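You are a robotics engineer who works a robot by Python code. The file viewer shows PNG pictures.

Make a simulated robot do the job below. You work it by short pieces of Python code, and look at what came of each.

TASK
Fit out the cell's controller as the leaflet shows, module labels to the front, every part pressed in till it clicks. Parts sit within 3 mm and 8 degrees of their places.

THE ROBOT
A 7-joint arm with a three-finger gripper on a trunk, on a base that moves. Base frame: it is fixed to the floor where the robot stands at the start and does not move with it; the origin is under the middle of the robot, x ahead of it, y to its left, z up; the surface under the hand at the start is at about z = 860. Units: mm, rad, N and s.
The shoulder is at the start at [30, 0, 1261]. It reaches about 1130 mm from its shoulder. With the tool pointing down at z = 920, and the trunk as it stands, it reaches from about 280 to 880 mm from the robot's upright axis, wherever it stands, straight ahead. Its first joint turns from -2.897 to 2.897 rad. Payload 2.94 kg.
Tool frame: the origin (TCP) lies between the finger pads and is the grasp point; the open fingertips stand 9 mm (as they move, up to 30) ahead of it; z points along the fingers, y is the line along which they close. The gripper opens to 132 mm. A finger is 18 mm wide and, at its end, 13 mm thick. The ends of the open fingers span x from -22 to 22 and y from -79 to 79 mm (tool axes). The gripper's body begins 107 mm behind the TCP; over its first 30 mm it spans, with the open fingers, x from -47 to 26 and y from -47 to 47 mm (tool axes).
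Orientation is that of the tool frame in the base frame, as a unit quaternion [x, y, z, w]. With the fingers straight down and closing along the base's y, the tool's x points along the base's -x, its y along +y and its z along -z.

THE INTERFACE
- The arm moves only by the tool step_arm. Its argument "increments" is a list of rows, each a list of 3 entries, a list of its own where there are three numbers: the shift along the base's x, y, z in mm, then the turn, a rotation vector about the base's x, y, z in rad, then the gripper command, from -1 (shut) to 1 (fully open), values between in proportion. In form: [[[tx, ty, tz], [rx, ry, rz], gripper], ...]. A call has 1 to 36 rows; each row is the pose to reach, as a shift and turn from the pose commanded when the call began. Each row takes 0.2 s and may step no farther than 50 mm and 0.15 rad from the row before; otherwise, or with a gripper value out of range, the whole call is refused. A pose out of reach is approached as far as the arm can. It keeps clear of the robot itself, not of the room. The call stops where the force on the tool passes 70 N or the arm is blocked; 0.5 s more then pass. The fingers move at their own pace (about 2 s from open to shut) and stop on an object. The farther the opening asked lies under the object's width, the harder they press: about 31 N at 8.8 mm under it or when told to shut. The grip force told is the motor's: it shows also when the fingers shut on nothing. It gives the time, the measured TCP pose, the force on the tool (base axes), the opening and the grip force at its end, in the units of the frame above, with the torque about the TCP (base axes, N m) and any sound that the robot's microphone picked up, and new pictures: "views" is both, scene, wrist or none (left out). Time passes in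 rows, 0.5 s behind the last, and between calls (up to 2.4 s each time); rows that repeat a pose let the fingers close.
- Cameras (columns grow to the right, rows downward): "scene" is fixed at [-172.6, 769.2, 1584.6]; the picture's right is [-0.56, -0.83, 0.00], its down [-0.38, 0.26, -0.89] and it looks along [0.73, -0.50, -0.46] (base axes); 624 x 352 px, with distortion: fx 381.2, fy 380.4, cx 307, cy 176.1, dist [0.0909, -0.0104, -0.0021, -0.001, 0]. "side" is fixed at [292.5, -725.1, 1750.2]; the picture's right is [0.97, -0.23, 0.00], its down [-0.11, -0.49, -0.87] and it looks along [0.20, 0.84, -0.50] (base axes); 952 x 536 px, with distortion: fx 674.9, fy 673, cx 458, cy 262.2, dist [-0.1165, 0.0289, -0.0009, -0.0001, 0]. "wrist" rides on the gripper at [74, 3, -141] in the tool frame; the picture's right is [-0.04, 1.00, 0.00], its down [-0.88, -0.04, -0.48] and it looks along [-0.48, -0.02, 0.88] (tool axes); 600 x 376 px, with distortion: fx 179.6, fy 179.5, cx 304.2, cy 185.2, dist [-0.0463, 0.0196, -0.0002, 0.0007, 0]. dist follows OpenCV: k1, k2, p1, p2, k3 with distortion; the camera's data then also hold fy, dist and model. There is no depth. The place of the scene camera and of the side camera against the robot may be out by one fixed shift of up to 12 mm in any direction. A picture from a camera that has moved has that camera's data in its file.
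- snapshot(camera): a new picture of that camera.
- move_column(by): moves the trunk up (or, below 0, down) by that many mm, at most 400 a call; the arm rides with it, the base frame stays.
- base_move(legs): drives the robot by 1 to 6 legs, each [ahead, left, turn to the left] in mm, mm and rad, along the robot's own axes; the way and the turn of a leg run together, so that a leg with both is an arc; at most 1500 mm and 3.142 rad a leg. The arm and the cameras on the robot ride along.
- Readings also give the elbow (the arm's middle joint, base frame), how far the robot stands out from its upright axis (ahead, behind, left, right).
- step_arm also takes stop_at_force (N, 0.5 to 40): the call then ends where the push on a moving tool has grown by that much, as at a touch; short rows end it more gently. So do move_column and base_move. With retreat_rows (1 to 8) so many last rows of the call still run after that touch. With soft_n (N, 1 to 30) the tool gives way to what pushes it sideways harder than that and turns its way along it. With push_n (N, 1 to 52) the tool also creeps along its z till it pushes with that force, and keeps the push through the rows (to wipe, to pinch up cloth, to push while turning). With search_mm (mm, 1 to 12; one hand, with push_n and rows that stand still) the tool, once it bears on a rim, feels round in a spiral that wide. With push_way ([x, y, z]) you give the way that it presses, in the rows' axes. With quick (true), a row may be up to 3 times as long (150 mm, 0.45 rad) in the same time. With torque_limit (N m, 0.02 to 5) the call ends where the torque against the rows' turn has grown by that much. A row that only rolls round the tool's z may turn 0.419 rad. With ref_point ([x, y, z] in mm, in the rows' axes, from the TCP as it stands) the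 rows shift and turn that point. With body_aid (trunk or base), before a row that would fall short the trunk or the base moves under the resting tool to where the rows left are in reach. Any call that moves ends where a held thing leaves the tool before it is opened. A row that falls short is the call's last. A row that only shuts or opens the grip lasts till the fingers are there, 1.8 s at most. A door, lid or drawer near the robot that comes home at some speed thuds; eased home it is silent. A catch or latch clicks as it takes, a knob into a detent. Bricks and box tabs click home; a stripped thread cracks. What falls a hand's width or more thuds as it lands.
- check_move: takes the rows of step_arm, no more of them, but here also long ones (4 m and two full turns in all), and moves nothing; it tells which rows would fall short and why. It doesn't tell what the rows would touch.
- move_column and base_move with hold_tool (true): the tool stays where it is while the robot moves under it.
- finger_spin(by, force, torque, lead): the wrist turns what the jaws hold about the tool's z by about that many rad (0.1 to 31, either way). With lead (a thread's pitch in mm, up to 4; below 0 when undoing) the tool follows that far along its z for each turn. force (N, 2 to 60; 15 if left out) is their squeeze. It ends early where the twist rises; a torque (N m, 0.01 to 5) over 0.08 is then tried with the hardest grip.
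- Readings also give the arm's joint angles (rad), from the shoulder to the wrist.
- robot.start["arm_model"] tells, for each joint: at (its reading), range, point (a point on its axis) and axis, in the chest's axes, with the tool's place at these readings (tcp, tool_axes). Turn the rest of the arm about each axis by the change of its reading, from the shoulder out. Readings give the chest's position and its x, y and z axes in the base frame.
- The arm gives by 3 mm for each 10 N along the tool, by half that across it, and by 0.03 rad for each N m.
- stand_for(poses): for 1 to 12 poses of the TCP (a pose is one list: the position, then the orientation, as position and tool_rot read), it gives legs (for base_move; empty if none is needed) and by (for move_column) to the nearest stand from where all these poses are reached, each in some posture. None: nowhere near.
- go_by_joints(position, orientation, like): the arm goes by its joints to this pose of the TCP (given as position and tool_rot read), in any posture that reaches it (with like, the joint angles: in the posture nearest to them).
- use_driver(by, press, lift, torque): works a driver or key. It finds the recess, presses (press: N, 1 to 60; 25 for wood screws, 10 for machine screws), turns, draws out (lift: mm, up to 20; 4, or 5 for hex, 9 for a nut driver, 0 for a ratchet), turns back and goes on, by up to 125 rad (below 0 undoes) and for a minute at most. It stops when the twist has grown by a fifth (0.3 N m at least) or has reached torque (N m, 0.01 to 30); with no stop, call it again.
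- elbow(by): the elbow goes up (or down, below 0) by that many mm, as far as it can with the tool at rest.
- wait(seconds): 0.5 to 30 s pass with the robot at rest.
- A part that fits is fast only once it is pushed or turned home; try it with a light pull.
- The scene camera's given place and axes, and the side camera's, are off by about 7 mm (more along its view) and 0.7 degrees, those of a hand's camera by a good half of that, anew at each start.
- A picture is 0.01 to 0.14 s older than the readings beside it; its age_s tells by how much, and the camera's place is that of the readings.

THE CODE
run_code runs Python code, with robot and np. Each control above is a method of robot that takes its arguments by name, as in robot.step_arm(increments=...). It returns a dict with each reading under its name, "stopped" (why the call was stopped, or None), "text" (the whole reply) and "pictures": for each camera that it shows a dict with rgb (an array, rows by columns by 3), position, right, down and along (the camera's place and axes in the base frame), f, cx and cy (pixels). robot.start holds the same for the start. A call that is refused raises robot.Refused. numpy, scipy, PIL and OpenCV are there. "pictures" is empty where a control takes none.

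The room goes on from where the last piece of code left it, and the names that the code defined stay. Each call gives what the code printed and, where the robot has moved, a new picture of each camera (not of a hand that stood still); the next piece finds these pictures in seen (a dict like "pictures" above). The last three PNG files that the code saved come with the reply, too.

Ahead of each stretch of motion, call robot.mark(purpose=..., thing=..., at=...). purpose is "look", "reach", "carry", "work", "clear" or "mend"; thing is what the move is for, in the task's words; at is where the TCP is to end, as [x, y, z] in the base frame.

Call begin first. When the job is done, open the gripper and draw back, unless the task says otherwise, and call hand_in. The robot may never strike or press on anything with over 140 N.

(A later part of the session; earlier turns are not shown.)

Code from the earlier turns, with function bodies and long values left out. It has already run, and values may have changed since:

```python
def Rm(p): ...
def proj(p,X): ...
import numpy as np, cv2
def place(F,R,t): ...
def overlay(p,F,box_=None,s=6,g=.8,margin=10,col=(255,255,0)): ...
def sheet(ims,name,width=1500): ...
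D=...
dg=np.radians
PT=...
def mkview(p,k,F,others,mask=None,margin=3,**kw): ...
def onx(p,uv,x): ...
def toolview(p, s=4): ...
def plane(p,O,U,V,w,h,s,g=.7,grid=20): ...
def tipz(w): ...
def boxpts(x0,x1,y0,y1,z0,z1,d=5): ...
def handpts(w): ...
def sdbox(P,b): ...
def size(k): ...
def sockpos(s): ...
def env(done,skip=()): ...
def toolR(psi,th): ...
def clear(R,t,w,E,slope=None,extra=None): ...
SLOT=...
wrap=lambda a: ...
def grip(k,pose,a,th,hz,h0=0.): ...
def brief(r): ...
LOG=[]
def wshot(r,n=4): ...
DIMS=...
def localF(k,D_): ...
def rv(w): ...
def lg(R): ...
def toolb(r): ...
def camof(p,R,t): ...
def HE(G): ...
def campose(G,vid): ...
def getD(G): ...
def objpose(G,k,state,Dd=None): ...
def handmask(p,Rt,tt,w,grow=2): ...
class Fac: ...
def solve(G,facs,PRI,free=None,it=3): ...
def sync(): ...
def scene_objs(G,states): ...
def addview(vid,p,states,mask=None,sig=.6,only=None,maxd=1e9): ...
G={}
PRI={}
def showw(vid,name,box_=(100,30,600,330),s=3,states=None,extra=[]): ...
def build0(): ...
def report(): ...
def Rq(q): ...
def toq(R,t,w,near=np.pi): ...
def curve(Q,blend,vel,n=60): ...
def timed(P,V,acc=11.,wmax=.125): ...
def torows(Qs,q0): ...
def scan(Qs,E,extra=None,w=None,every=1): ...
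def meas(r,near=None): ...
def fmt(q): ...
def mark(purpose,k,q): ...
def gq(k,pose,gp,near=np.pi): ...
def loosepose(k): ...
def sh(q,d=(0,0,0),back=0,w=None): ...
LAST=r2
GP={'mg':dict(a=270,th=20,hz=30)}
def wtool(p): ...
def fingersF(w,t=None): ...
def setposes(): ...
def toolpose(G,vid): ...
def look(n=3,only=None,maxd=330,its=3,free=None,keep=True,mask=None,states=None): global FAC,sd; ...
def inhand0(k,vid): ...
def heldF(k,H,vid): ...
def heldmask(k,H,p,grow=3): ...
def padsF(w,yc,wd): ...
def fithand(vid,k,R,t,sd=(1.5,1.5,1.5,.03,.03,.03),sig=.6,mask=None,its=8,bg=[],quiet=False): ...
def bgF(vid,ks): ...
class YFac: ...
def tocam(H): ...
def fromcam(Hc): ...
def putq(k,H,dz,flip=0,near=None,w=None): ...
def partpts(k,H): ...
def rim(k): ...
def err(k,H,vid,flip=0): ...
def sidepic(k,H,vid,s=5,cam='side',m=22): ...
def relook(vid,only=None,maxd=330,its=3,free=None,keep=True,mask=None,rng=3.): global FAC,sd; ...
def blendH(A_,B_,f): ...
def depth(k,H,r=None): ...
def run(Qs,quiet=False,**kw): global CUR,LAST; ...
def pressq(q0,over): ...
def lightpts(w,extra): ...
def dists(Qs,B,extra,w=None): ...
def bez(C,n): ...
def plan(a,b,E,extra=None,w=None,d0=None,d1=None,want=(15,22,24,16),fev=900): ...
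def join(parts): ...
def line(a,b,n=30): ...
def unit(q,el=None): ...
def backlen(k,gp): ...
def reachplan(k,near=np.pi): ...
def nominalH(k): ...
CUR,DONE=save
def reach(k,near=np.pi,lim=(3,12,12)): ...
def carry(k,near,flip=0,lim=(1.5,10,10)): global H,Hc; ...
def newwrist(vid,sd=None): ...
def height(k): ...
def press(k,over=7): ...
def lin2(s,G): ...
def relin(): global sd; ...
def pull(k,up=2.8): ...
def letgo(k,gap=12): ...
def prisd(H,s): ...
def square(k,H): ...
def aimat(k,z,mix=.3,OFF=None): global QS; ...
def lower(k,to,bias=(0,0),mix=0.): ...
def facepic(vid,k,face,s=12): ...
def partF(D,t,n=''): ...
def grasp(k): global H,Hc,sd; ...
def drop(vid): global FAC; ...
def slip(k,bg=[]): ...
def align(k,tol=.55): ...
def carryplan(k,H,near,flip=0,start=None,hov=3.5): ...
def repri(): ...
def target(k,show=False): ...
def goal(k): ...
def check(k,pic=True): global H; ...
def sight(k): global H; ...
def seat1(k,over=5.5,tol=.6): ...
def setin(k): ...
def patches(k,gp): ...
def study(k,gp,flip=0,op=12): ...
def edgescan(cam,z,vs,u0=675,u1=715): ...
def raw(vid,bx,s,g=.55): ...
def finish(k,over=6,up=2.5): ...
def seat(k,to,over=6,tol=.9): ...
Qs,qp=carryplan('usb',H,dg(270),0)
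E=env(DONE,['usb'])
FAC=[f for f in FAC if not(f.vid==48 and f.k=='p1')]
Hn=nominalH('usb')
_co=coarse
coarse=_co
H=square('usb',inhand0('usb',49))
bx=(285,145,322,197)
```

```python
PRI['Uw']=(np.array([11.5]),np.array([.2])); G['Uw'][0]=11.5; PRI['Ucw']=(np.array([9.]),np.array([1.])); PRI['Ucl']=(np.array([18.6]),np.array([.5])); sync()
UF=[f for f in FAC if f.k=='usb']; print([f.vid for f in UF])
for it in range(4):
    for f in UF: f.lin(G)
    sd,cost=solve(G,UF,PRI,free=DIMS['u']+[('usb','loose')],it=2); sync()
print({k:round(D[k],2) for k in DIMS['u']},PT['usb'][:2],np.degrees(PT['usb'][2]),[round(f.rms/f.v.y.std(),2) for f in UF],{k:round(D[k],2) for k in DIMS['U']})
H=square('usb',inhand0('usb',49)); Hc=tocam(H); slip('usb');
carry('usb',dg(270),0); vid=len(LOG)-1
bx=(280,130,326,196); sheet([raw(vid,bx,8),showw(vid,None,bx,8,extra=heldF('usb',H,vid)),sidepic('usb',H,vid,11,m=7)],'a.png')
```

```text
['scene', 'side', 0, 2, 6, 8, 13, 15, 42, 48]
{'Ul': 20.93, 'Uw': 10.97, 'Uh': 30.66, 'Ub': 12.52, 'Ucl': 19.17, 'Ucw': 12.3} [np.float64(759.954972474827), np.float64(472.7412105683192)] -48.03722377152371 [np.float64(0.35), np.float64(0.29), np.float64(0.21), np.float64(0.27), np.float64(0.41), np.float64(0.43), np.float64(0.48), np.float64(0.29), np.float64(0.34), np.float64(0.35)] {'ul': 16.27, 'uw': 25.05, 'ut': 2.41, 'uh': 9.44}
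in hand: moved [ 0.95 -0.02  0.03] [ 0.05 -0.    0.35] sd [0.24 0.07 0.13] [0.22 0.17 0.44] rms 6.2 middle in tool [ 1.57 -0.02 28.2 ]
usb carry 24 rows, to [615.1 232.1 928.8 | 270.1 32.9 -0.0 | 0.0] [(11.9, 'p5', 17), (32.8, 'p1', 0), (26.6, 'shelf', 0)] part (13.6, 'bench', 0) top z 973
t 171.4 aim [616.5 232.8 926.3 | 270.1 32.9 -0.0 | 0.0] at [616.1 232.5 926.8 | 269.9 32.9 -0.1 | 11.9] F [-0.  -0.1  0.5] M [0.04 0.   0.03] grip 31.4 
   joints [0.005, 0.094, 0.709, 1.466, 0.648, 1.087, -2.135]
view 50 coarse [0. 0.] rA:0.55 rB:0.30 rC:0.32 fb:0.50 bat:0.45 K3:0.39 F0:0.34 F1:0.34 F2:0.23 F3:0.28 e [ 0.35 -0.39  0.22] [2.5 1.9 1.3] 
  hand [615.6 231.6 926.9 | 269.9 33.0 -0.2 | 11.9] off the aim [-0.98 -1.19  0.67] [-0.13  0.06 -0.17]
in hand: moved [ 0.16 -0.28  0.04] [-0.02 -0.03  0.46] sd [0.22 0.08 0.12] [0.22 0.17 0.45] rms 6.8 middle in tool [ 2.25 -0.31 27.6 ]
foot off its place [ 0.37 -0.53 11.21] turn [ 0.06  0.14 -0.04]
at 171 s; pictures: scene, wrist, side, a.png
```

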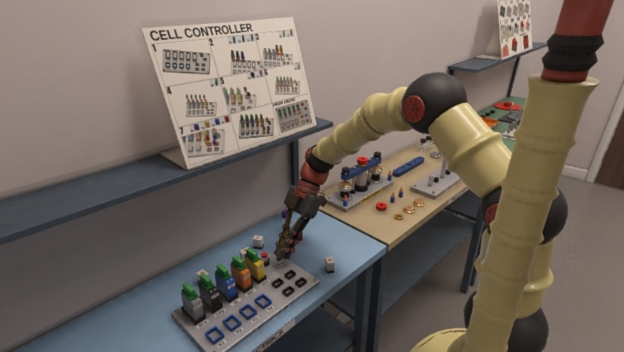

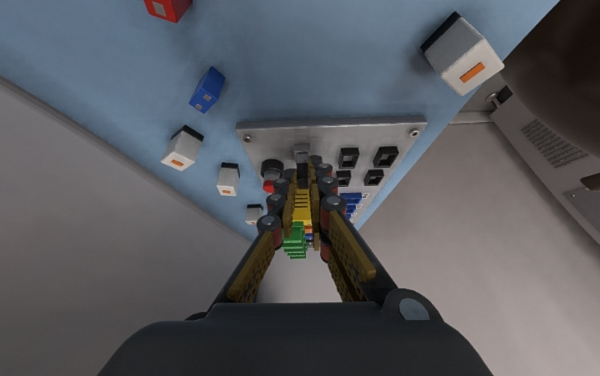

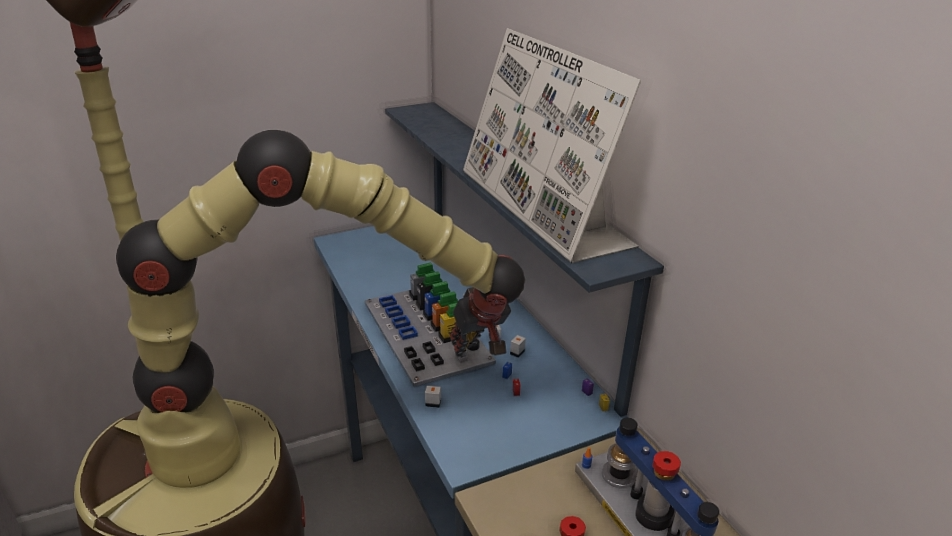

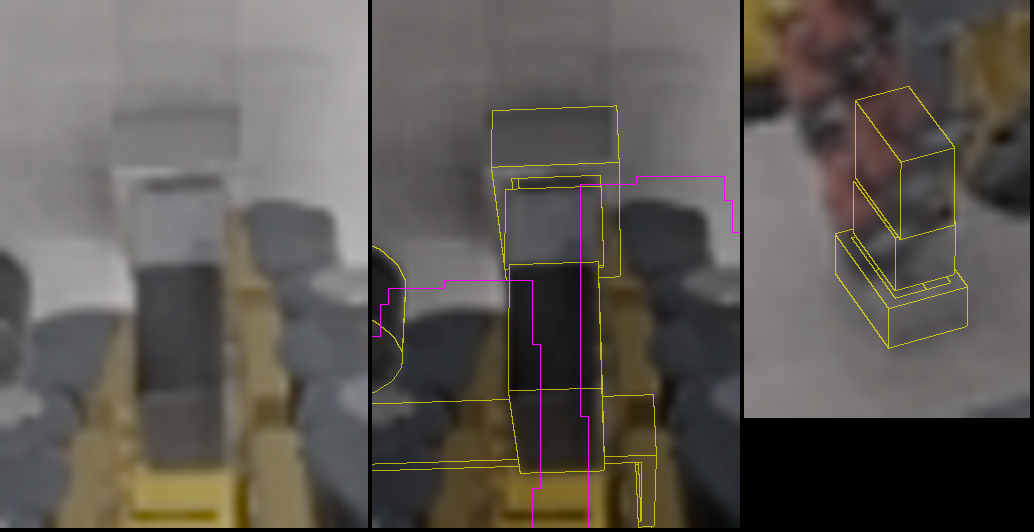

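```python
H=(H[0],H[1]+[0,-.12,0]); Hc=tocam(H)
def seat(k,to,over=6,tol=.9):
    align(k,tol); mark('work',k,putq(k,H,0,GP[k].get('flip',0)))
    ok=lower(k,to,mix=.15)
    if not ok:
        e,a=sight(k); drop(len(LOG)-1); assert e[2]<rim(k)-.9,'not entered'
    finish(k,over)
seat('usb',3.5)
SLOPE=dg(38)
for k,opts in(('rD',[(180,18,18),(180,20,18)]),('rB',[(90,18,18),(90,20,18)]),('rC',[(180,24,19),(180,26,19)]),('rA',[(0,0,16),(90,0,16)])):
    for a_,th,hz in opts:
        for fl in(0,np.pi): study(k,dict(a=a_,th=th,hz=hz,h0=0),fl)
```

```text
foot off its place [ 0.49 -0.53 11.21] turn [ 0.06  0.14 -0.04]
t 172.6 aim [616.0 233.3 918.6 | 270.2 32.9 0.2 | 0.0] at [614.6 233.0 922.1 | 270.2 33.0 0.5 | 11.9] F [3.1 0.7 3.6] M [ 0.09 -0.08 -0.04] grip 31.1 
   foot [0.35 0.47 6.61]
t 173.4 aim [616.0 234.1 909.1 | 270.2 32.9 0.2 | 0.0] at [616.3 231.9 915.9 | 270.3 33.0 0.7 | 11.9] F [ 2.5  0.2 11. ] M [ 0.12 -0.08 -0.04] grip 30.7 ['heard: snap']
   foot [ 2.2  -0.67  0.41]
t 174.0 aim [616.0 233.3 918.0 | 270.2 32.9 0.2 | 0.0] at [616.5 232.2 916.3 | 270.0 32.7 0.2 | 11.9] F [ 3.2 -2.3 -5.6] M [-0.22 -0.14 -0.03] grip 31.1 
   foot [ 2.03 -0.57  0.72]
rD {'a': 180, 'th': 18, 'hz': 18, 'h0': 0} pads [288, 126, 164] | pick cam 184 [(10.3, 'bench'), (13.8, 'p2'), (28.7, 'shelf')] | put cam 180 [(2.7, 'K0'), (72.0, 'mg'), (99, '')]
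rD {'a': 180, 'th': 18, 'hz': 18, 'h0': 0} pads [288, 126, 164] | pick cam 184 [(10.3, 'bench'), (13.8, 'p2'), (28.7, 'shelf')] | put cam 0 [(2.7, 'K0'), (26.9, 'mk'), (19.7, 'shelf')]
rD {'a': 180, 'th': 20, 'hz': 18, 'h0': 0} pads [290, 123, 165] | pick cam 184 [(9.2, 'mk'), (10.7, 'p2'), (39.0, 'shelf')] | put cam 180 [(2.1, 'K0'), (71.5, 'K0'), (99, '')]
rD {'a': 180, 'th': 20, 'hz': 18, 'h0': 0} pads [290, 123, 165] | pick cam 184 [(9.2, 'mk'), (10.7, 'p2'), (39.0, 'shelf')] | put cam 0 [(2.1, 'K0'), (24.4, 'mk'), (11.6, 'shelf')]
rB {'a': 90, 'th': 18, 'hz': 18, 'h0': 0} pads [262, 56, 121] | pick cam 167 [(10.7, 'bench'), (19.6, 'p5'), (30.3, 'shelf')] | put cam 90 [(3.9, 'K1'), (32.0, 'mg'), (99, '')]
rB {'a': 90, 'th': 18, 'hz': 18, 'h0': 0} pads [262, 56, 121] | pick cam 167 [(10.7, 'bench'), (19.6, 'p5'), (30.3, 'shelf')] | put cam 270 [(3.9, 'K1'), (35.8, 'mb'), (99, '')]
rB {'a': 90, 'th': 20, 'hz': 18, 'h0': 0} pads [259, 51, 124] | pick cam 167 [(10.0, 'bench'), (16.7, 'p5'), (40.3, 'shelf')] | put cam 90 [(3.3, 'K1'), (31.2, 'mg'), (99, '')]
rB {'a': 90, 'th': 20, 'hz': 18, 'h0': 0} pads [259, 51, 124] | pick cam 167 [(10.0, 'bench'), (16.7, 'p5'), (40.3, 'shelf')] | put cam 270 [(3.3, 'K1'), (34.7, 'mb'), (99, '')]
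rC {'a': 180, 'th': 24, 'hz': 19, 'h0': 0} pads [275, 113, 151] | pick cam 211 [(9.2, 'bench'), (48.7, 'bat'), (28.0, 'shelf')] | put cam 180 [(2.0, 'K2'), (70.7, 'K1'), (99, '')]
rC {'a': 180, 'th': 24, 'hz': 19, 'h0': 0} pads [275, 113, 151] | pick cam 211 [(9.2, 'bench'), (48.7, 'bat'), (28.0, 'shelf')] | put cam 0 [(2.0, 'K2'), (20.0, 'mo'), (-1.2, 'shelf')]
rC {'a': 180, 'th': 26, 'hz': 19, 'h0': 0} pads [276, 110, 151] | pick cam 211 [(8.5, 'bench'), (47.5, 'bat'), (37.1, 'shelf')] | put cam 180 [(1.4, 'K2'), (70.1, 'K1'), (99, '')]
rC {'a': 180, 'th': 26, 'hz': 19, 'h0': 0} pads [276, 110, 151] | pick cam 211 [(8.5, 'bench'), (47.5, 'bat'), (37.1, 'shelf')] | put cam 0 [(1.4, 'K2'), (17.6, 'mo'), (-4.1, 'shelf')]
rA {'a': 0, 'th': 0, 'hz': 16, 'h0': 0} pads [306, 166, 166] | pick cam 149 [(15.1, 'bench'), (77.2, 'board'), (99, '')] | put cam 0 [(6.0, 'K3'), (48.7, 'my'), (99, '')]
rA {'a': 0, 'th': 0, 'hz': 16, 'h0': 0} pads [306, 166, 166] | pick cam 149 [(15.1, 'bench'), (77.2, 'board'), (99, '')] | put cam 180 [(6.0, 'K3'), (48.6, 'mb'), (99, '')]
rA {'a': 90, 'th': 0, 'hz': 16, 'h0': 0} pads [306, 104, 104] | pick cam 239 [(15.4, 'bench'), (78.5, 'board'), (99, '')] | put cam 90 [(6.3, 'K3'), (35.8, 'mo'), (99, '')]
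rA {'a': 90, 'th': 0, 'hz': 16, 'h0': 0} pads [306, 104, 104] | pick cam 239 [(15.4, 'bench'), (78.5, 'board'), (99, '')] | put cam 270 [(6.3, 'K3'), (35.7, 'mo'), (99, '')]
at 174 s; pictures: scene, wrist, side
```

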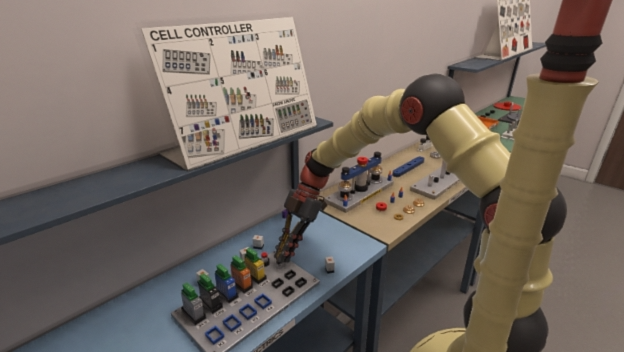

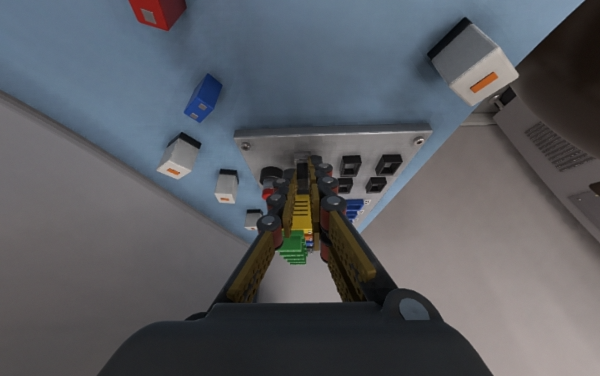

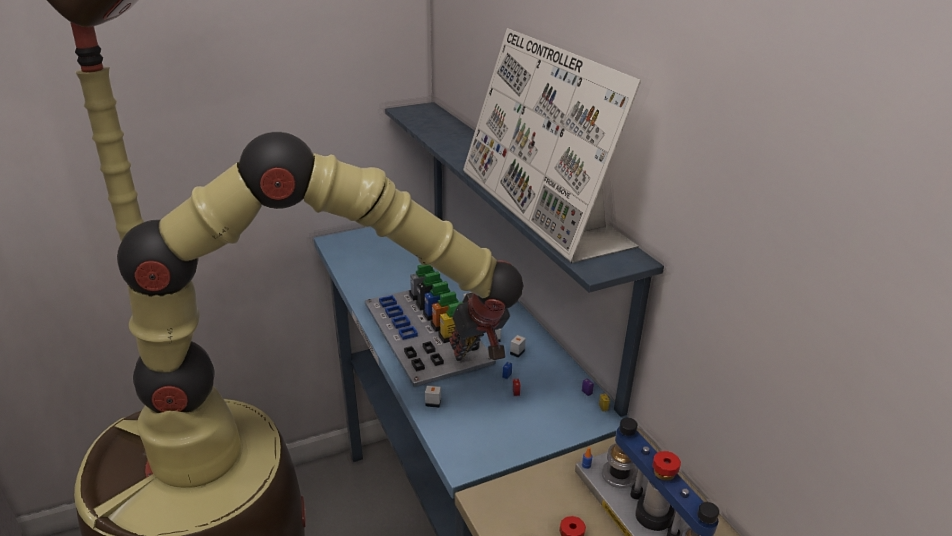

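```python
GP.update({'rD':dict(a=180,th=17.5,hz=19.5,el=10,out=8,tolz=1.3,open=13),'rB':dict(a=90,th=18,hz=19,el=14,out=10,tolz=1.3,open=13),'rC':dict(a=180,th=24,hz=20.5,tolz=1.3,open=13),'rA':dict(a=0,th=0,hz=16,open=13)})
def addview(vid,p,states,mask=None,sig=.6,only=None,maxd=1e9):
    cam=camof(p,*campose(G,vid))
    if not isinstance(vid,str):
        hm=handmask(cam,*toolpose(G,vid),LOG[vid]['r']['gripper_width']); mask=hm if mask is None else mask|hm
    o=scene_objs(G,states); out=[]; full={SLOT[k] for k,s in states.items() if s=='in'}
    for k in o:
        if only is not None and k not in only: continue
        dist=np.linalg.norm(o[k][0][0][0]-cam['position'])
        if k in full or dist>maxd or dist<75 or (k[0] in'mp' and states[k]=='in'): continue
        f=Fac(G,vid,p,k,states.get(k),mask,o,sig)
        if f.ok: out.append(f)
    return out
def coarse(vid,mask,maxd,rng=3.):
    L_=LOG[vid]; cam=camof(L_['p'],*campose(G,vid)); hm=handmask(cam,*toolpose(G,vid),L_['r']['gripper_width'],3)
    if mask is not None: hm=hm|mask
    o=scene_objs(G,L_['states']); Rc=Rm(cam); ks=[]; full={SLOT[k] for k,s in L_['states'].items() if s=='in'}
    for k,F in o.items():
        c=Rc@(F[0][0][0]-cam['position']); uv=proj(cam,F[0][0][0])
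        if k[0] in'mp' or k in full: continue
        if c[2]>30 and np.hypot(c[0],c[1])/c[2]<1.5 and 75<np.linalg.norm(c)<maxd and 0<uv[0]<600 and 0<uv[1]<295 and not hm[int(uv[1]),int(uv[0])]: ks.append(k)
    ks=sorted(ks,key=lambda k:np.linalg.norm(o[k][0][0][0]-cam['position']))[:7]
    VV=[(mkview(cam,k,o[k],o,hm,margin=6,ss=1,sig=.9,hp=4),o[k]) for k in ks]; VV=[(v,F) for v,F in VV if v.ok]
    if len(VV)<3: return np.zeros(2)
    def cost(d):
        c2=dict(cam); c2['position']=cam['position']+[d[0],d[1],0]; return sum((v.res(F,c2)**2).sum() for v,F in VV)
    g=np.arange(-1.6,1.7,.8); C=np.array([[cost((a,b)) for b in g] for a in g]); i,j=np.unravel_index(C.argmin(),C.shape); d=np.array([g[i],g[j]])
    G[('e',vid)][:2]+=d; return d
OFFM=np.array([-1.2,-.3,1.9,0,0,0,0])
letgo('usb',9)
Qs,qg=reachplan('rD',np.pi); Qs2,qp=carryplan('rD',nominalH('rD'),np.pi,0,start=gq('rD',loosepose('rD'),GP['rD']))
print([tuple(np.round(q_[:3])) for q_ in Qs2[::2].tolist()])
```

```text
clear [(2.9, 'U', 0), (55.6, 'usb', 0), (38.7, 'shelf', 4)]
t 176.1 aim [616.1 214.5 944.9 | 270.2 32.9 0.2 | 20.0] at [615.6 214.4 947.2 | 270.3 32.7 -0.1 | 19.9] F [ 0.1  0.6 -0.1] M [ 0.03 -0.02  0.04] grip 0.0 
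rD reach 18 rows, to [711.8 426.1 907.7 | 183.7 17.5 -0.0 | 33.4] [(6.5, 'rD', 16), (15.0, 'p2', 17), (23.6, 'shelf', 15)] top z 1006
rD carry 12 rows, to [534.0 505.0 932.2 | 180.1 17.5 -0.0 | 20.4] [(15.6, 'p2', 0), (18.2, 'p2', 0), (22.5, 'shelf', 1)] part (14.7, 'p2', 2) top z 1022
[(np.float64(712.0), np.float64(426.0), np.float64(913.0)), (np.float64(704.0), np.float64(431.0), np.float64(953.0)), (np.float64(666.0), np.float64(455.0), np.float64(1014.0)), (np.float64(592.0), np.float64(481.0), np.float64(1011.0)), (np.float64(542.0), np.float64(501.0), np.float64(967.0)), (np.float64(534.0), np.float64(505.0), np.float64(937.0))]
at 176 s; pictures: scene, wrist, side
```

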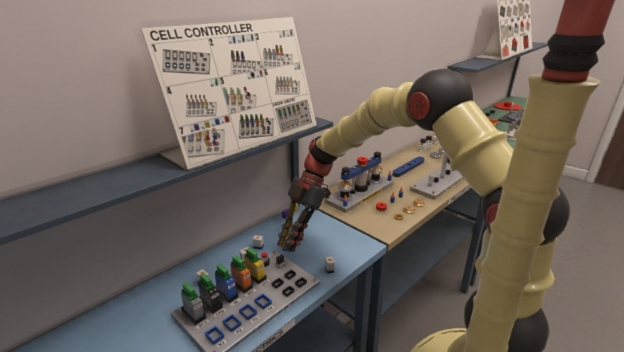

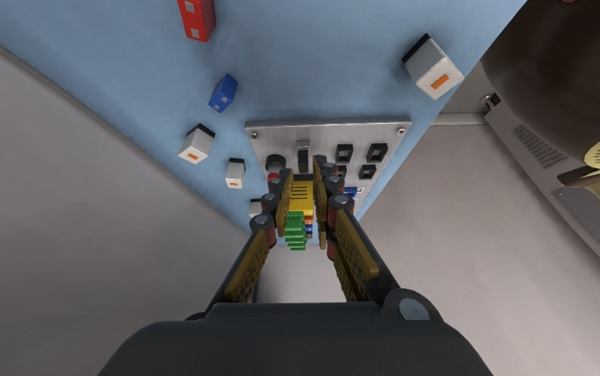

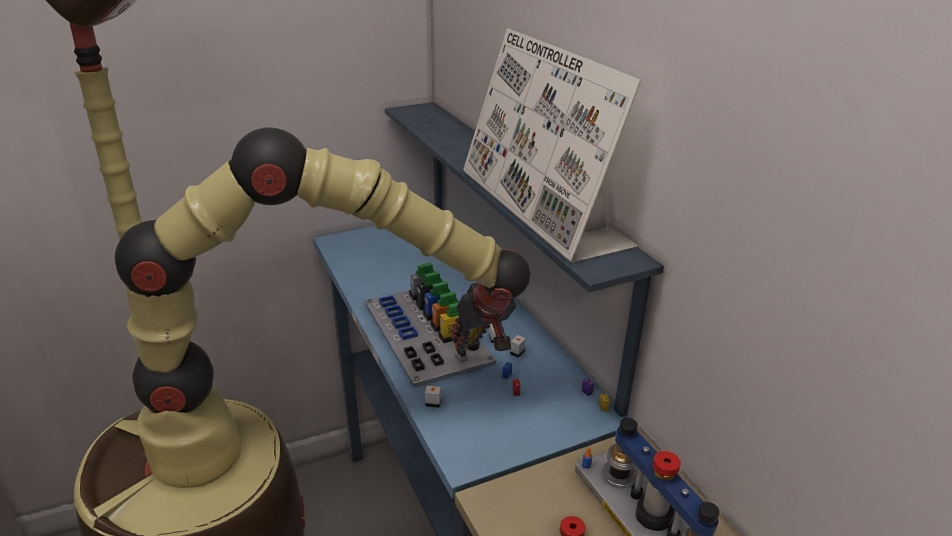

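```python
def timed(P,V,acc=11.,wmax=.125):
    d=np.diff(P,axis=0); dp=np.linalg.norm(d[:,:3],axis=1); da=np.linalg.norm(d[:,3:6],axis=1)
    V=np.array(V,float).copy(); T_=d[:,:3]/np.maximum(dp,1e-9)[:,None]
    if len(dp)>3:
        kap=np.linalg.norm(np.diff(T_,axis=0),axis=1)/np.maximum((dp[1:]+dp[:-1])/2,1e-6); V[1:-1]=np.minimum(V[1:-1],np.maximum(np.sqrt(9/np.maximum(kap,1e-9)),9))
    ds=np.maximum(np.maximum(dp,da*42/wmax),1e-9); v=np.r_[0,np.minimum(V[1:]*ds/np.maximum(dp,1e-9),42)]; v[-1]=0
    for i in range(1,len(v)): v[i]=min(v[i],np.sqrt(v[i-1]**2+2*acc*ds[i-1]))
    for i in range(len(v)-2,-1,-1): v[i]=min(v[i],np.sqrt(v[i+1]**2+2*acc*ds[i]))
    T=np.r_[0,np.cumsum(2*ds/np.maximum(v[1:]+v[:-1],1e-6))]; n=max(1,int(np.ceil(T[-1]))); ts=np.linspace(0,T[-1],n+1)[1:]
    return np.stack([np.interp(ts,T,P[:,j]) for j in range(P.shape[1])],1)
qg=reach('rD',np.pi,lim=(3,12,15)); showw(len(LOG)-1,'a.png',(255,120,355,215),5);
```

```text
rD reach 19 rows, to [711.8 426.1 907.7 | 183.7 17.5 -0.0 | 33.4] [(6.5, 'rD', 16), (15.0, 'p2', 18), (23.6, 'shelf', 16)] top z 1006
t 180.4 aim [713.0 426.4 905.8 | 183.7 17.5 -0.0 | 33.4] at [711.6 426.6 906.7 | 184.1 17.4 0.1 | 33.2] F [ 0.3 -0.3 -0.4] M [ 0.03 -0.03 -0.02] grip 0.0 
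   joints [-0.571, 0.262, 0.548, 1.401, -0.154, 0.641, 0.426] trunk [-106.0, 434.0]
view 51 coarse [ 1.6 -0.8] rC:0.47 rD:0.57 e [ 0.92 -0.19  0.69] [ 0.2 -0.5 -0.9] 
  hand [711.7 425.8 906.8 | 183.9 17.4 0.0 | 33.2] off the aim [-1.25 -0.59  1.07] [ 0.28 -0.14  0.02]
   off the grip: tool axes [ 0.29 -0.29  0.75] turn [ 0.25 -0.14  0.02]
at 180 s; pictures: scene, wrist, side, a.png
```

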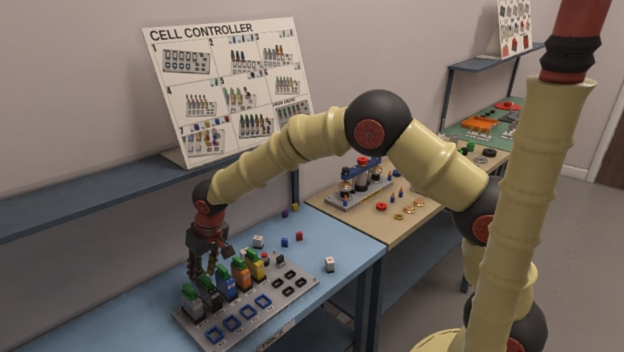

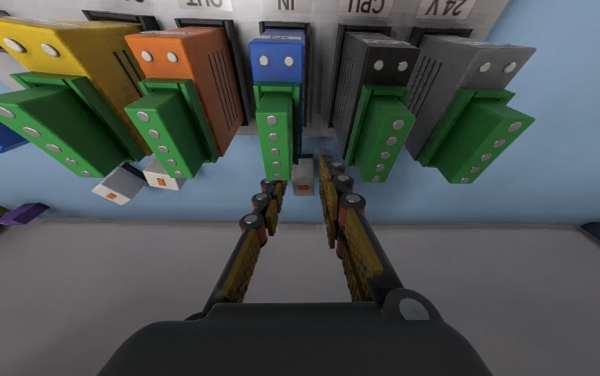

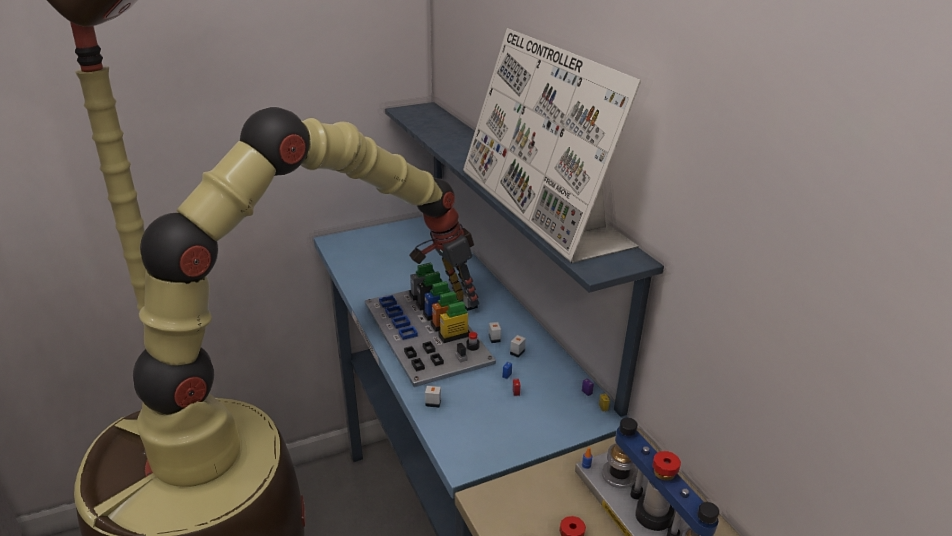

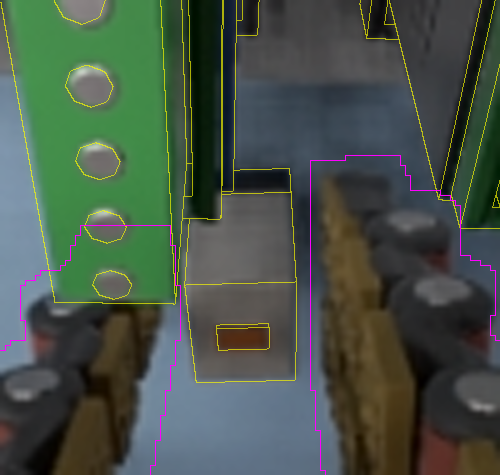

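```python
def check(k,pic=True):
    global H,Hc
    flip=GP[k].get('flip',0); look(mask=heldmask(k,H,LOG[-1]['p'],3)); vid=len(LOG)-1; H=fromcam(Hc); s=SLOT[k]
    H2=slip(k,bgF(vid,[s])); c=np.array([0,0,size(k)[2]*.6]); d=H[0].T@((H2[1]+H2[0]@c)-(H[1]+H[0]@c)); i=1 if abs(H[0][1,0])>.7 else 0
    H=(H[0],H[1]+.6*d[i]*H[0][:,i]+.3*d[1-i]*H[0][:,1-i]); Hc=tocam(H)
    e=err(k,H,vid,flip)
    if pic:
        c=proj(camof(LOG[vid]['p'],*HE(G)),H[1]).astype(int); sheet([showw(vid,None,(c[0]-30,c[1]-28,c[0]+30,c[1]+36),7,extra=heldF(k,H,vid))],'a.png')
    return e
grasp('rD'); carry('rD',np.pi,0);
```

```text
t 181.5 aim [713.0 426.4 905.8 | 183.7 17.5 -0.0 | 8.4] at [711.8 426.3 907.2 | 184.1 17.1 0.1 | 20.8] F [-0.1 -0.2  0. ] M [-0.02  0.04  0.  ] grip 30.4 ['mean force: [-0.09, 0.04, -0.15]']
view 52 coarse [0. 0.] rB:0.42 rC:0.40 fb:0.58 e [0.41 0.18 0.01] [ 1.   0.8 -1.8] 
  hand [711.8 425.8 907.2 | 183.9 17.2 -0.0 | 20.8] off the aim [-1.15 -0.65  1.48] [ 0.24 -0.32 -0.01]
in hand: moved [ 0.11  0.06 -0.02] [ 0.19  0.13 -0.42] sd [0.15 0.08 0.13] [0.21 0.16 0.42] rms 8.5 middle in tool [-0.78  0.06 26.45]
rD carry 14 rows, to [534.0 504.9 931.8 | 180.1 17.2 -0.0 | 8.4] [(15.6, 'p2', 0), (18.1, 'p2', 0), (22.6, 'shelf', 1)] part (15.1, 'p1', 6) top z 1024
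t 184.7 aim [535.2 505.2 929.9 | 180.1 17.2 -0.0 | 8.4] at [533.9 504.9 930.9 | 180.1 17.0 0.1 | 20.8] F [0.2 0.1 0. ] M [0.04 0.02 0.01] grip 30.5 
   joints [-0.864, -0.03, 0.625, 1.681, -0.307, 0.651, 0.902]
view 53 coarse [ 0.  -0.8] K1:0.44 K2:0.38 K3:0.36 F0:0.27 F2:0.30 e [ 0.05 -0.72  0.09] [0.2 0.4 1.1] 
  hand [533.7 504.6 931.3 | 180.2 17.0 0.0 | 20.8] off the aim [-1.53 -0.6   1.38] [ 0.13 -0.18  0.02]
in hand: moved [-0.03 -0.29  0.11] [ 0.18  0.03 -0.54] sd [0.12 0.06 0.12] [0.19 0.16 0.3 ] rms 9.3 middle in tool [-0.66 -0.3  26.26]
foot off its place [-0.53 -0.45 12.35] turn [-0.02  0.18  0.13]
at 185 s; pictures: scene, wrist, side, a.png
```

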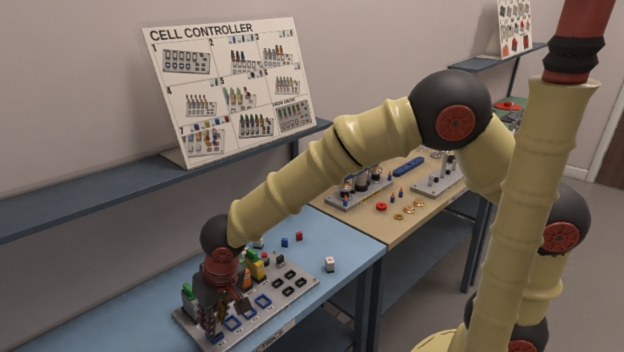

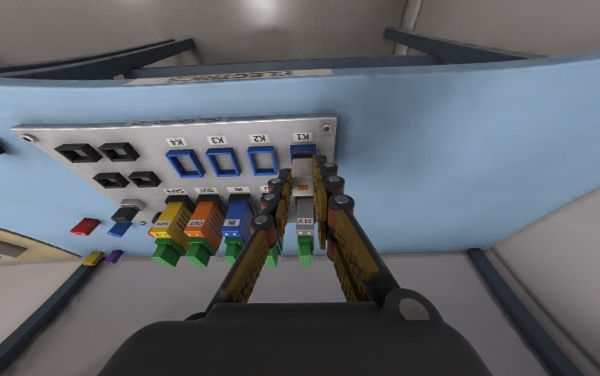

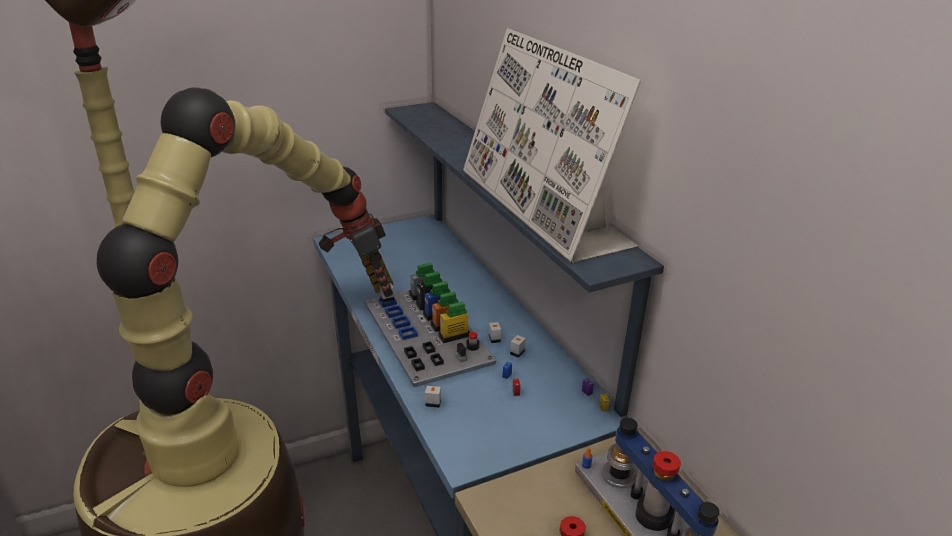

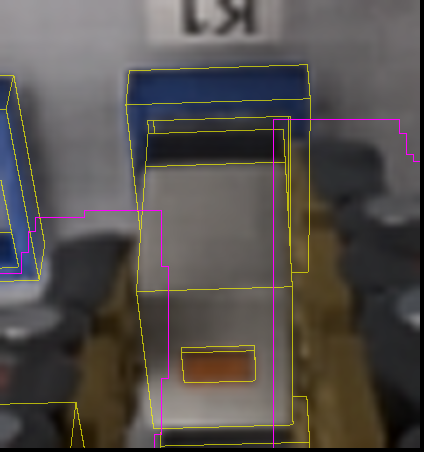

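```python
seat('rD',3.5); letgo('rD',9)
qg=reach('rB',dg(167),lim=(3,12,15)); grasp('rB'); carry('rB',dg(270),np.pi);
```

```text
foot off its place [-0.53 -0.45 12.35] turn [-0.02  0.18  0.13]
t 185.7 aim [535.6 505.6 921.1 | 179.9 17.4 -0.0 | 8.4] at [532.9 505.7 925.4 | 180.2 17.1 -0.0 | 20.8] F [-1.6 -0.5  5.4] M [-0.04  0.06  0.02] grip 31.1 
   foot [-1.25 -0.1   6.55]
t 186.6 aim [536.0 505.6 911.6 | 179.9 17.4 -0.0 | 8.4] at [533.8 505.5 918.9 | 180.1 17.1 0.1 | 20.8] F [-5.  -3.3 11.5] M [-0.1   0.08 -0.05] grip 31.2 ['heard: snap']
   foot [-0.28 -0.38  0.05]
t 187.2 aim [535.6 505.6 920.1 | 179.9 17.4 -0.0 | 8.4] at [534.1 505.5 919.0 | 180.1 16.7 0.2 | 20.8] F [-1.1 -0.4 -4.7] M [-0.01  0.04 -0.04] grip 30.9 
   foot [-0.34 -0.38  0.1 ]
   clear [(4.1, 'rD', 0), (51.8, 'rD', 0), (99, '', 0)]
t 189.2 aim [526.5 505.7 947.1 | 179.9 17.4 -0.0 | 29.4] at [523.4 505.3 948.7 | 180.1 17.5 0.2 | 28.8] F [ 0.3  0.3 -0.2] M [0.   0.   0.01] grip 0.0 
rB reach 14 rows, to [707.4 292.8 907.6 | 166.5 18.0 0.0 | 40.3] [(6.5, 'rB', 12), (20.0, 'p5', 13), (29.2, 'shelf', 12)] top z 1007
t 192.5 aim [708.6 293.1 905.7 | 166.5 18.0 0.0 | 40.3] at [708.6 292.2 906.9 | 166.6 17.8 -0.1 | 40.0] F [-0.6  0.9  0.7] M [-0.02  0.   -0.01] grip 0.0 
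   joints [-0.396, 0.176, 0.583, 1.496, -0.229, 0.613, 0.613] trunk [-106.0, 434.0]
view 54 coarse [-0.8  0. ] rB:0.44 fb:0.38 fr:0.36 bat:0.42 usb:0.58 e [-0.07 -0.37 -0.33] [-1.7  1.9 -0.6] 
  hand [708.5 292.2 907.2 | 166.6 17.7 0.0 | 40.0] off the aim [-0.2  -0.87  1.47] [ 0.08 -0.26  0.04]
   off the grip: tool axes [-0.97 -0.29  0.75] turn [ 0.04 -0.26  0.04]
t 193.6 aim [708.6 293.1 905.7 | 166.5 18.0 0.0 | 15.3] at [709.0 292.2 907.2 | 166.8 17.7 0.1 | 28.1] F [ 0.9 -0.1  0.9] M [-0.02 -0.04 -0.04] grip 30.5 ['mean force: [0.07, 0.07, -0.04]']
view 55 coarse [0. 0.] rC:0.24 fb:0.39 fr:0.36 bat:0.44 usb:0.55 e [-0.09 -0.27 -0.2 ] [-0.4  1.5 -0.8] 
  hand [708.8 292.4 907.6 | 166.6 17.7 0.1 | 28.1] off the aim [ 0.15 -0.72  1.91] [ 0.11 -0.32  0.08]
in hand: moved [-0.31  0.21  0.01] [0.14 0.24 0.38] sd [0.07 0.13 0.13] [0.16 0.2  0.38] rms 8.2 middle in tool [ 0.79 -0.31 26.45]
rB carry 20 rows, to [542.5 451.6 932.2 | 270.1 17.7 0.0 | 15.3] [(13.9, 'rD', 19), (20.4, 'p5', 0), (27.6, 'shelf', 1)] part (12.9, 'p3', 10) top z 1020
t 198.1 aim [543.7 451.9 930.3 | 270.1 17.7 0.0 | 15.3] at [541.6 452.4 932.2 | 270.1 17.4 0.0 | 28.1] F [-0.7  0.  -0.3] M [-0.   -0.02  0.02] grip 31.1 
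   joints [-0.55, -0.012, 0.625, 1.655, 0.398, 0.801, -1.478]
view 56 coarse [-0.8  0. ] K2:0.56 K3:0.57 e [-0.41 -0.16  0.57] [-1.9 -1.2 -1.2] 
  hand [541.3 452.1 932.5 | 270.0 17.2 0.1 | 28.1] off the aim [-2.39  0.22  2.15] [-0.09 -0.46  0.1 ]
in hand: moved [-0.29  0.41  0.04] [0.13 0.06 0.65] sd [0.07 0.12 0.13] [0.16 0.2  0.34] rms 5.5 middle in tool [ 0.98 -0.27 26.36]
foot off its place [-1.04 -0.12 13.05] turn [-0.46 -0.1  -0.13]
at 198 s; pictures: scene, wrist, side, a.png
```

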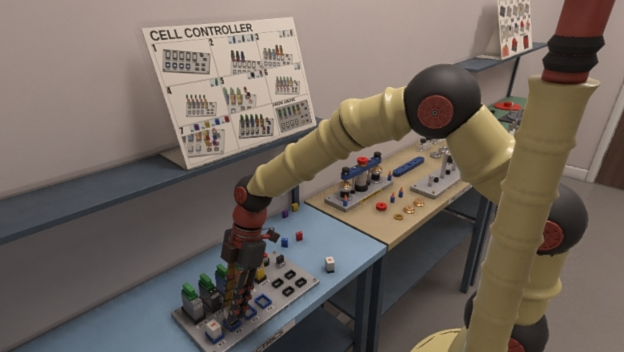

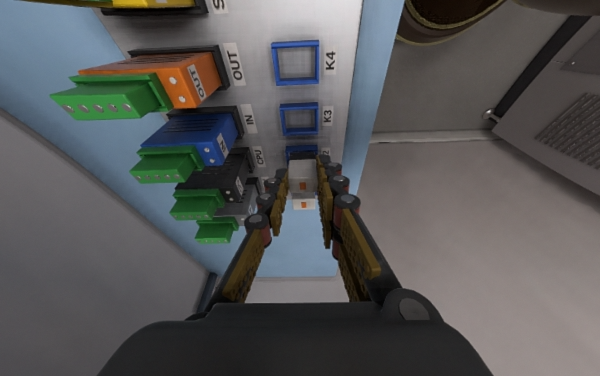

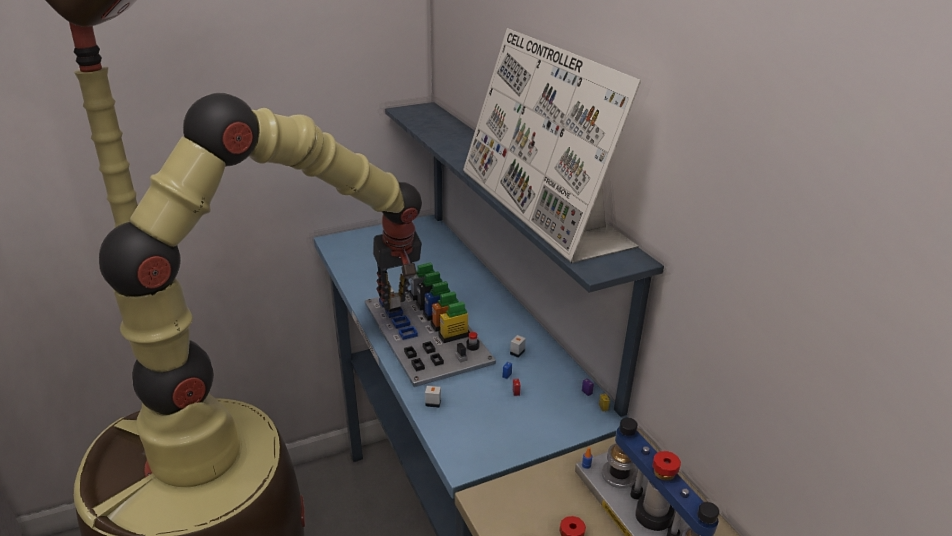

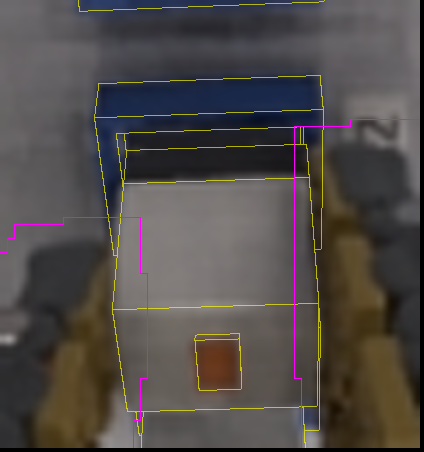

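```python
seat('rB',3.5); letgo('rB',9)
qg=reach('rC',dg(211),lim=(3,12,15)); grasp('rC'); carry('rC',np.pi,0);
```

```text
foot off its place [-1.04 -0.12 13.05] turn [-0.46 -0.1  -0.13]
t 198.7 aim [544.6 451.7 929.1 | 270.1 18.1 -0.1 | 15.3] at [543.2 452.1 932.6 | 270.1 18.0 -0.1 | 28.1] F [ 0.7 -0.8 -0.2] M [ 0.   -0.05 -0.02] grip 30.8 
view 57 coarse [-0.8 -0.8] K2:0.59 K3:0.56 e [-0.63 -0.9  -0.4 ] [-0.8 -0.8  0.5] 
  hand [542.8 451.2 931.8 | 270.1 18.0 -0.0 | 28.1] off the aim [-1.79 -0.57  2.74] [-0.08 -0.16  0.06]
foot off its place [ 0.23 -0.47 12.43] turn [0.3  0.04 0.03]
t 199.8 aim [544.2 452.4 920.2 | 270.1 17.8 -0.1 | 15.3] at [543.9 450.4 924.9 | 270.1 17.9 -0.2 | 28.1] F [-4.  -1.   7.1] M [0.03 0.13 0.05] grip 30.1 
   foot [ 0.6  -2.18  5.12]
t 200.6 aim [544.2 452.9 910.7 | 270.1 17.8 -0.1 | 15.3] at [542.1 451.8 919.9 | 270.1 17.9 -0.2 | 28.1] F [-4.  -3.3 13.5] M [-0.08  0.17  0.04] grip 31.0 ['heard: snap']
   foot [-1.19 -0.83  0.12]
t 201.2 aim [544.2 452.4 919.3 | 270.1 17.8 -0.1 | 15.3] at [542.1 452.0 920.0 | 270.1 17.7 -0.3 | 28.1] F [-2.4 -2.8 -0.7] M [-0.12  0.01  0.02] grip 31.0 
   foot [-1.34 -0.8   0.19]
Traceback (most recent call last):
  File "code83", line 2, in <module>
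    seat('rB',3.5); letgo('rB',9)
    ~~~~^^^^^^^^^^
  File "code78", line 8, in seat
    finish(k,over)
    ~~~~~~^^^^^^^^
  File "code73", line 5, in finish
    assert pull(k,up),'loose'
           ~~~~^^^^^^
AssertionError: loose
at 201 s; pictures: scene, wrist, side
```

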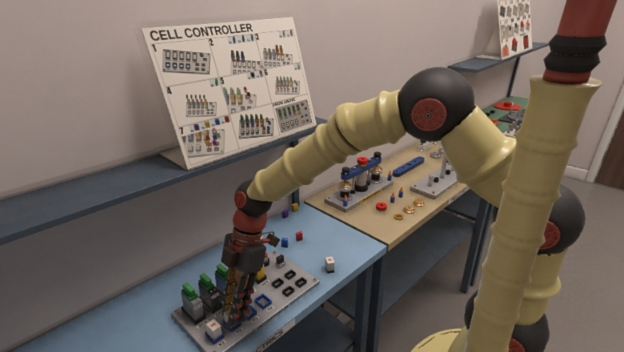

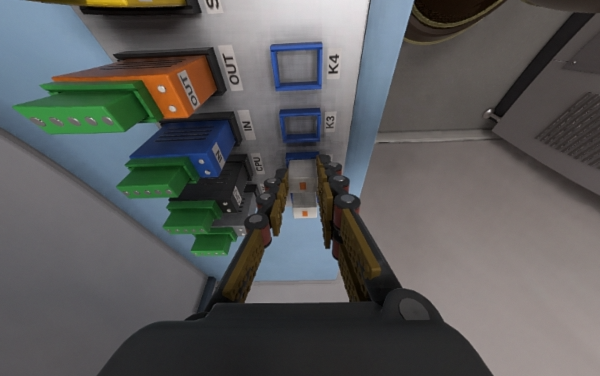

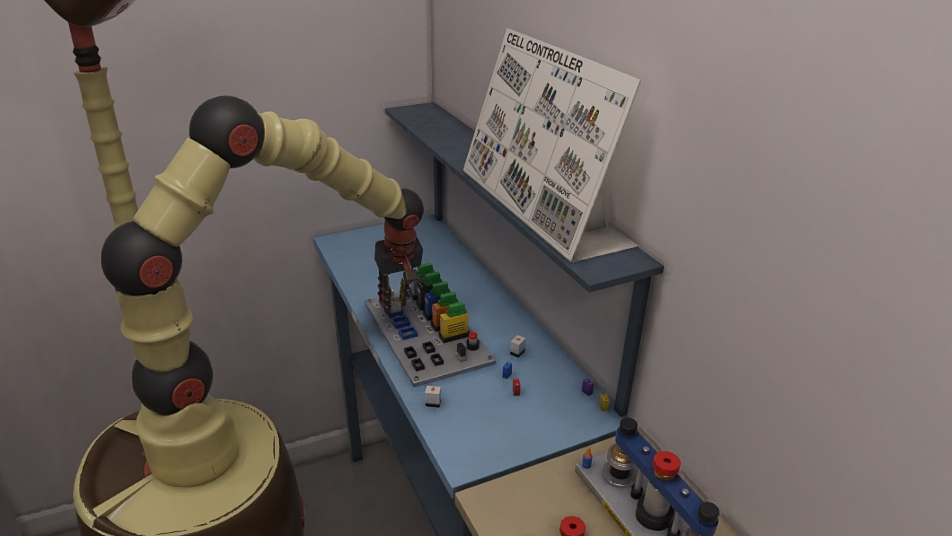

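```python
def pull(k,up=None):
    z0=height(k)[2]; top=CUR[2]-QS[2]+(LAST['wrist_force'][2]+4.8)/1.85
    r=run([sh(QS,(0,0,top-3.8)),sh(QS,(0,0,top))])
    if r['wrist_force'][2]>-1.8 and height(k)[2]-z0<1.2: r=run([sh(CUR,(0,0,1.4))])
    e=height(k); print('   foot',np.round(e,2)); return r['wrist_force'][2]<-1.8 and e[2]-z0<1.4
r=run([sh(CUR,(0,0,1.5))]); print(height('rB')); assert r['wrist_force'][2]<-2
setin('rB'); letgo('rB',9)
qg=reach('rC',dg(211),lim=(3,12,15)); grasp('rC'); carry('rC',np.pi,0);
```

```text
t 201.5 aim [544.2 452.4 920.8 | 270.1 17.8 -0.1 | 15.3] at [542.1 452.0 920.0 | 270.0 17.6 -0.3 | 28.1] F [-1.7 -1.  -4.2] M [-0.1   0.02  0.  ] grip 31.3 
[-1.276 -0.883  0.177]
   clear [(4.0, 'rB', 0), (36.1, 'mk', 0), (99, '', 0)]
t 203.6 aim [544.2 442.8 948.5 | 270.1 17.8 -0.1 | 36.3] at [542.5 442.3 948.9 | 270.0 17.8 0.0 | 36.2] F [ 0.  -0.5  0.9] M [ 0.    0.02 -0.02] grip 0.1 
rC reach 16 rows, to [728.7 220.2 907.5 | 211.0 24.0 -0.0 | 33.4] [(6.5, 'rC', 13), (45.3, 'shelf', 7), (25.7, 'shelf', 13)] top z 999
t 207.2 aim [729.9 220.5 905.6 | 211.0 24.0 -0.0 | 33.4] at [728.7 220.6 907.9 | 211.1 23.9 -0.1 | 33.4] F [ 0.4  0.2 -0.2] M [ 0.03 -0.02  0.01] grip 0.0 
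   joints [-0.138, 0.168, 0.609, 1.501, 0.449, 0.553, -0.939] trunk [-106.0, 434.0]
view 58 coarse [0. 0.] rC:0.52 fy:0.67 fp:0.53 fb:0.57 fr:0.48 bat:0.50 usb:0.49 F0:0.56 e [-0.33 -0.29  0.23] [ 1.7 -0.  -1. ] 
  hand [728.4 220.3 907.4 | 210.9 24.0 -0.2 | 33.4] off the aim [-1.46 -0.26  1.82] [-0.1  -0.03 -0.23]
   off the grip: tool axes [0.25 0.2  0.03] turn [-0.12 -0.03 -0.23]
t 208.4 aim [729.9 220.5 905.6 | 211.0 24.0 -0.0 | 8.4] at [729.2 220.6 908.0 | 211.0 23.7 -0.1 | 20.8] F [-0.2  0.3 -0.4] M [-0.01  0.    0.02] grip 31.2 ['mean force: [-0.01, -0.04, 0.15]']
view 59 coarse [0.  1.6] fy:0.68 fp:0.54 fb:0.62 fr:0.48 bat:0.56 usb:0.64 F0:0.68 e [ 0.19  1.1  -0.55] [ 0.6  1.  -0.5] 
  hand [729.0 220.5 907.4 | 211.0 23.7 -0.2 | 20.8] off the aim [-0.93 -0.07  1.82] [-0.09 -0.27 -0.18]
in hand: moved [-0.01 -0.06  0.06] [0.03 0.14 0.14] sd [0.15 0.08 0.13] [0.2  0.16 0.39] rms 5.6 middle in tool [-0.08 -0.06 27.5 ]
rC carry 14 rows, to [531.4 413.2 932.0 | 180.0 23.7 -0.0 | 8.4] [(12.5, 'rB', 12), (58.2, 'bat', 0), (24.6, 'shelf', 0)] part (15.1, 'p5', 4) top z 998
t 211.7 aim [532.6 413.5 930.1 | 180.0 23.7 -0.0 | 8.4] at [530.6 413.6 932.0 | 180.3 23.7 0.0 | 20.8] F [ 0.7  0.1 -0.2] M [-0.    0.04  0.03] grip 31.2 
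   joints [-0.742, -0.206, 0.681, 1.876, -0.478, 0.478, 0.942]
view 60 coarse [0. 0.] rA:0.40 rB:0.49 rD:0.52 usb:0.54 K3:0.42 F0:0.25 F1:0.22 F2:0.30 F3:0.27 e [ 0.46 -0.44 -0.33] [ 0.9  1.  -0.6] 
  hand [531.2 413.3 932.6 | 180.3 23.7 0.1 | 20.8] off the aim [-1.4  -0.2   2.51] [ 0.28 -0.05  0.1 ]
in hand: moved [ 0.03 -0.27  0.04] [ 0.11 -0.09  0.03] sd [0.14 0.06 0.12] [0.19 0.16 0.32] rms 9.9 middle in tool [-0.12 -0.29 27.48]
foot off its place [-0.24 -0.04 13.48] turn [-0.1   0.05  0.24]
at 212 s; pictures: scene, wrist, side, a.png
```

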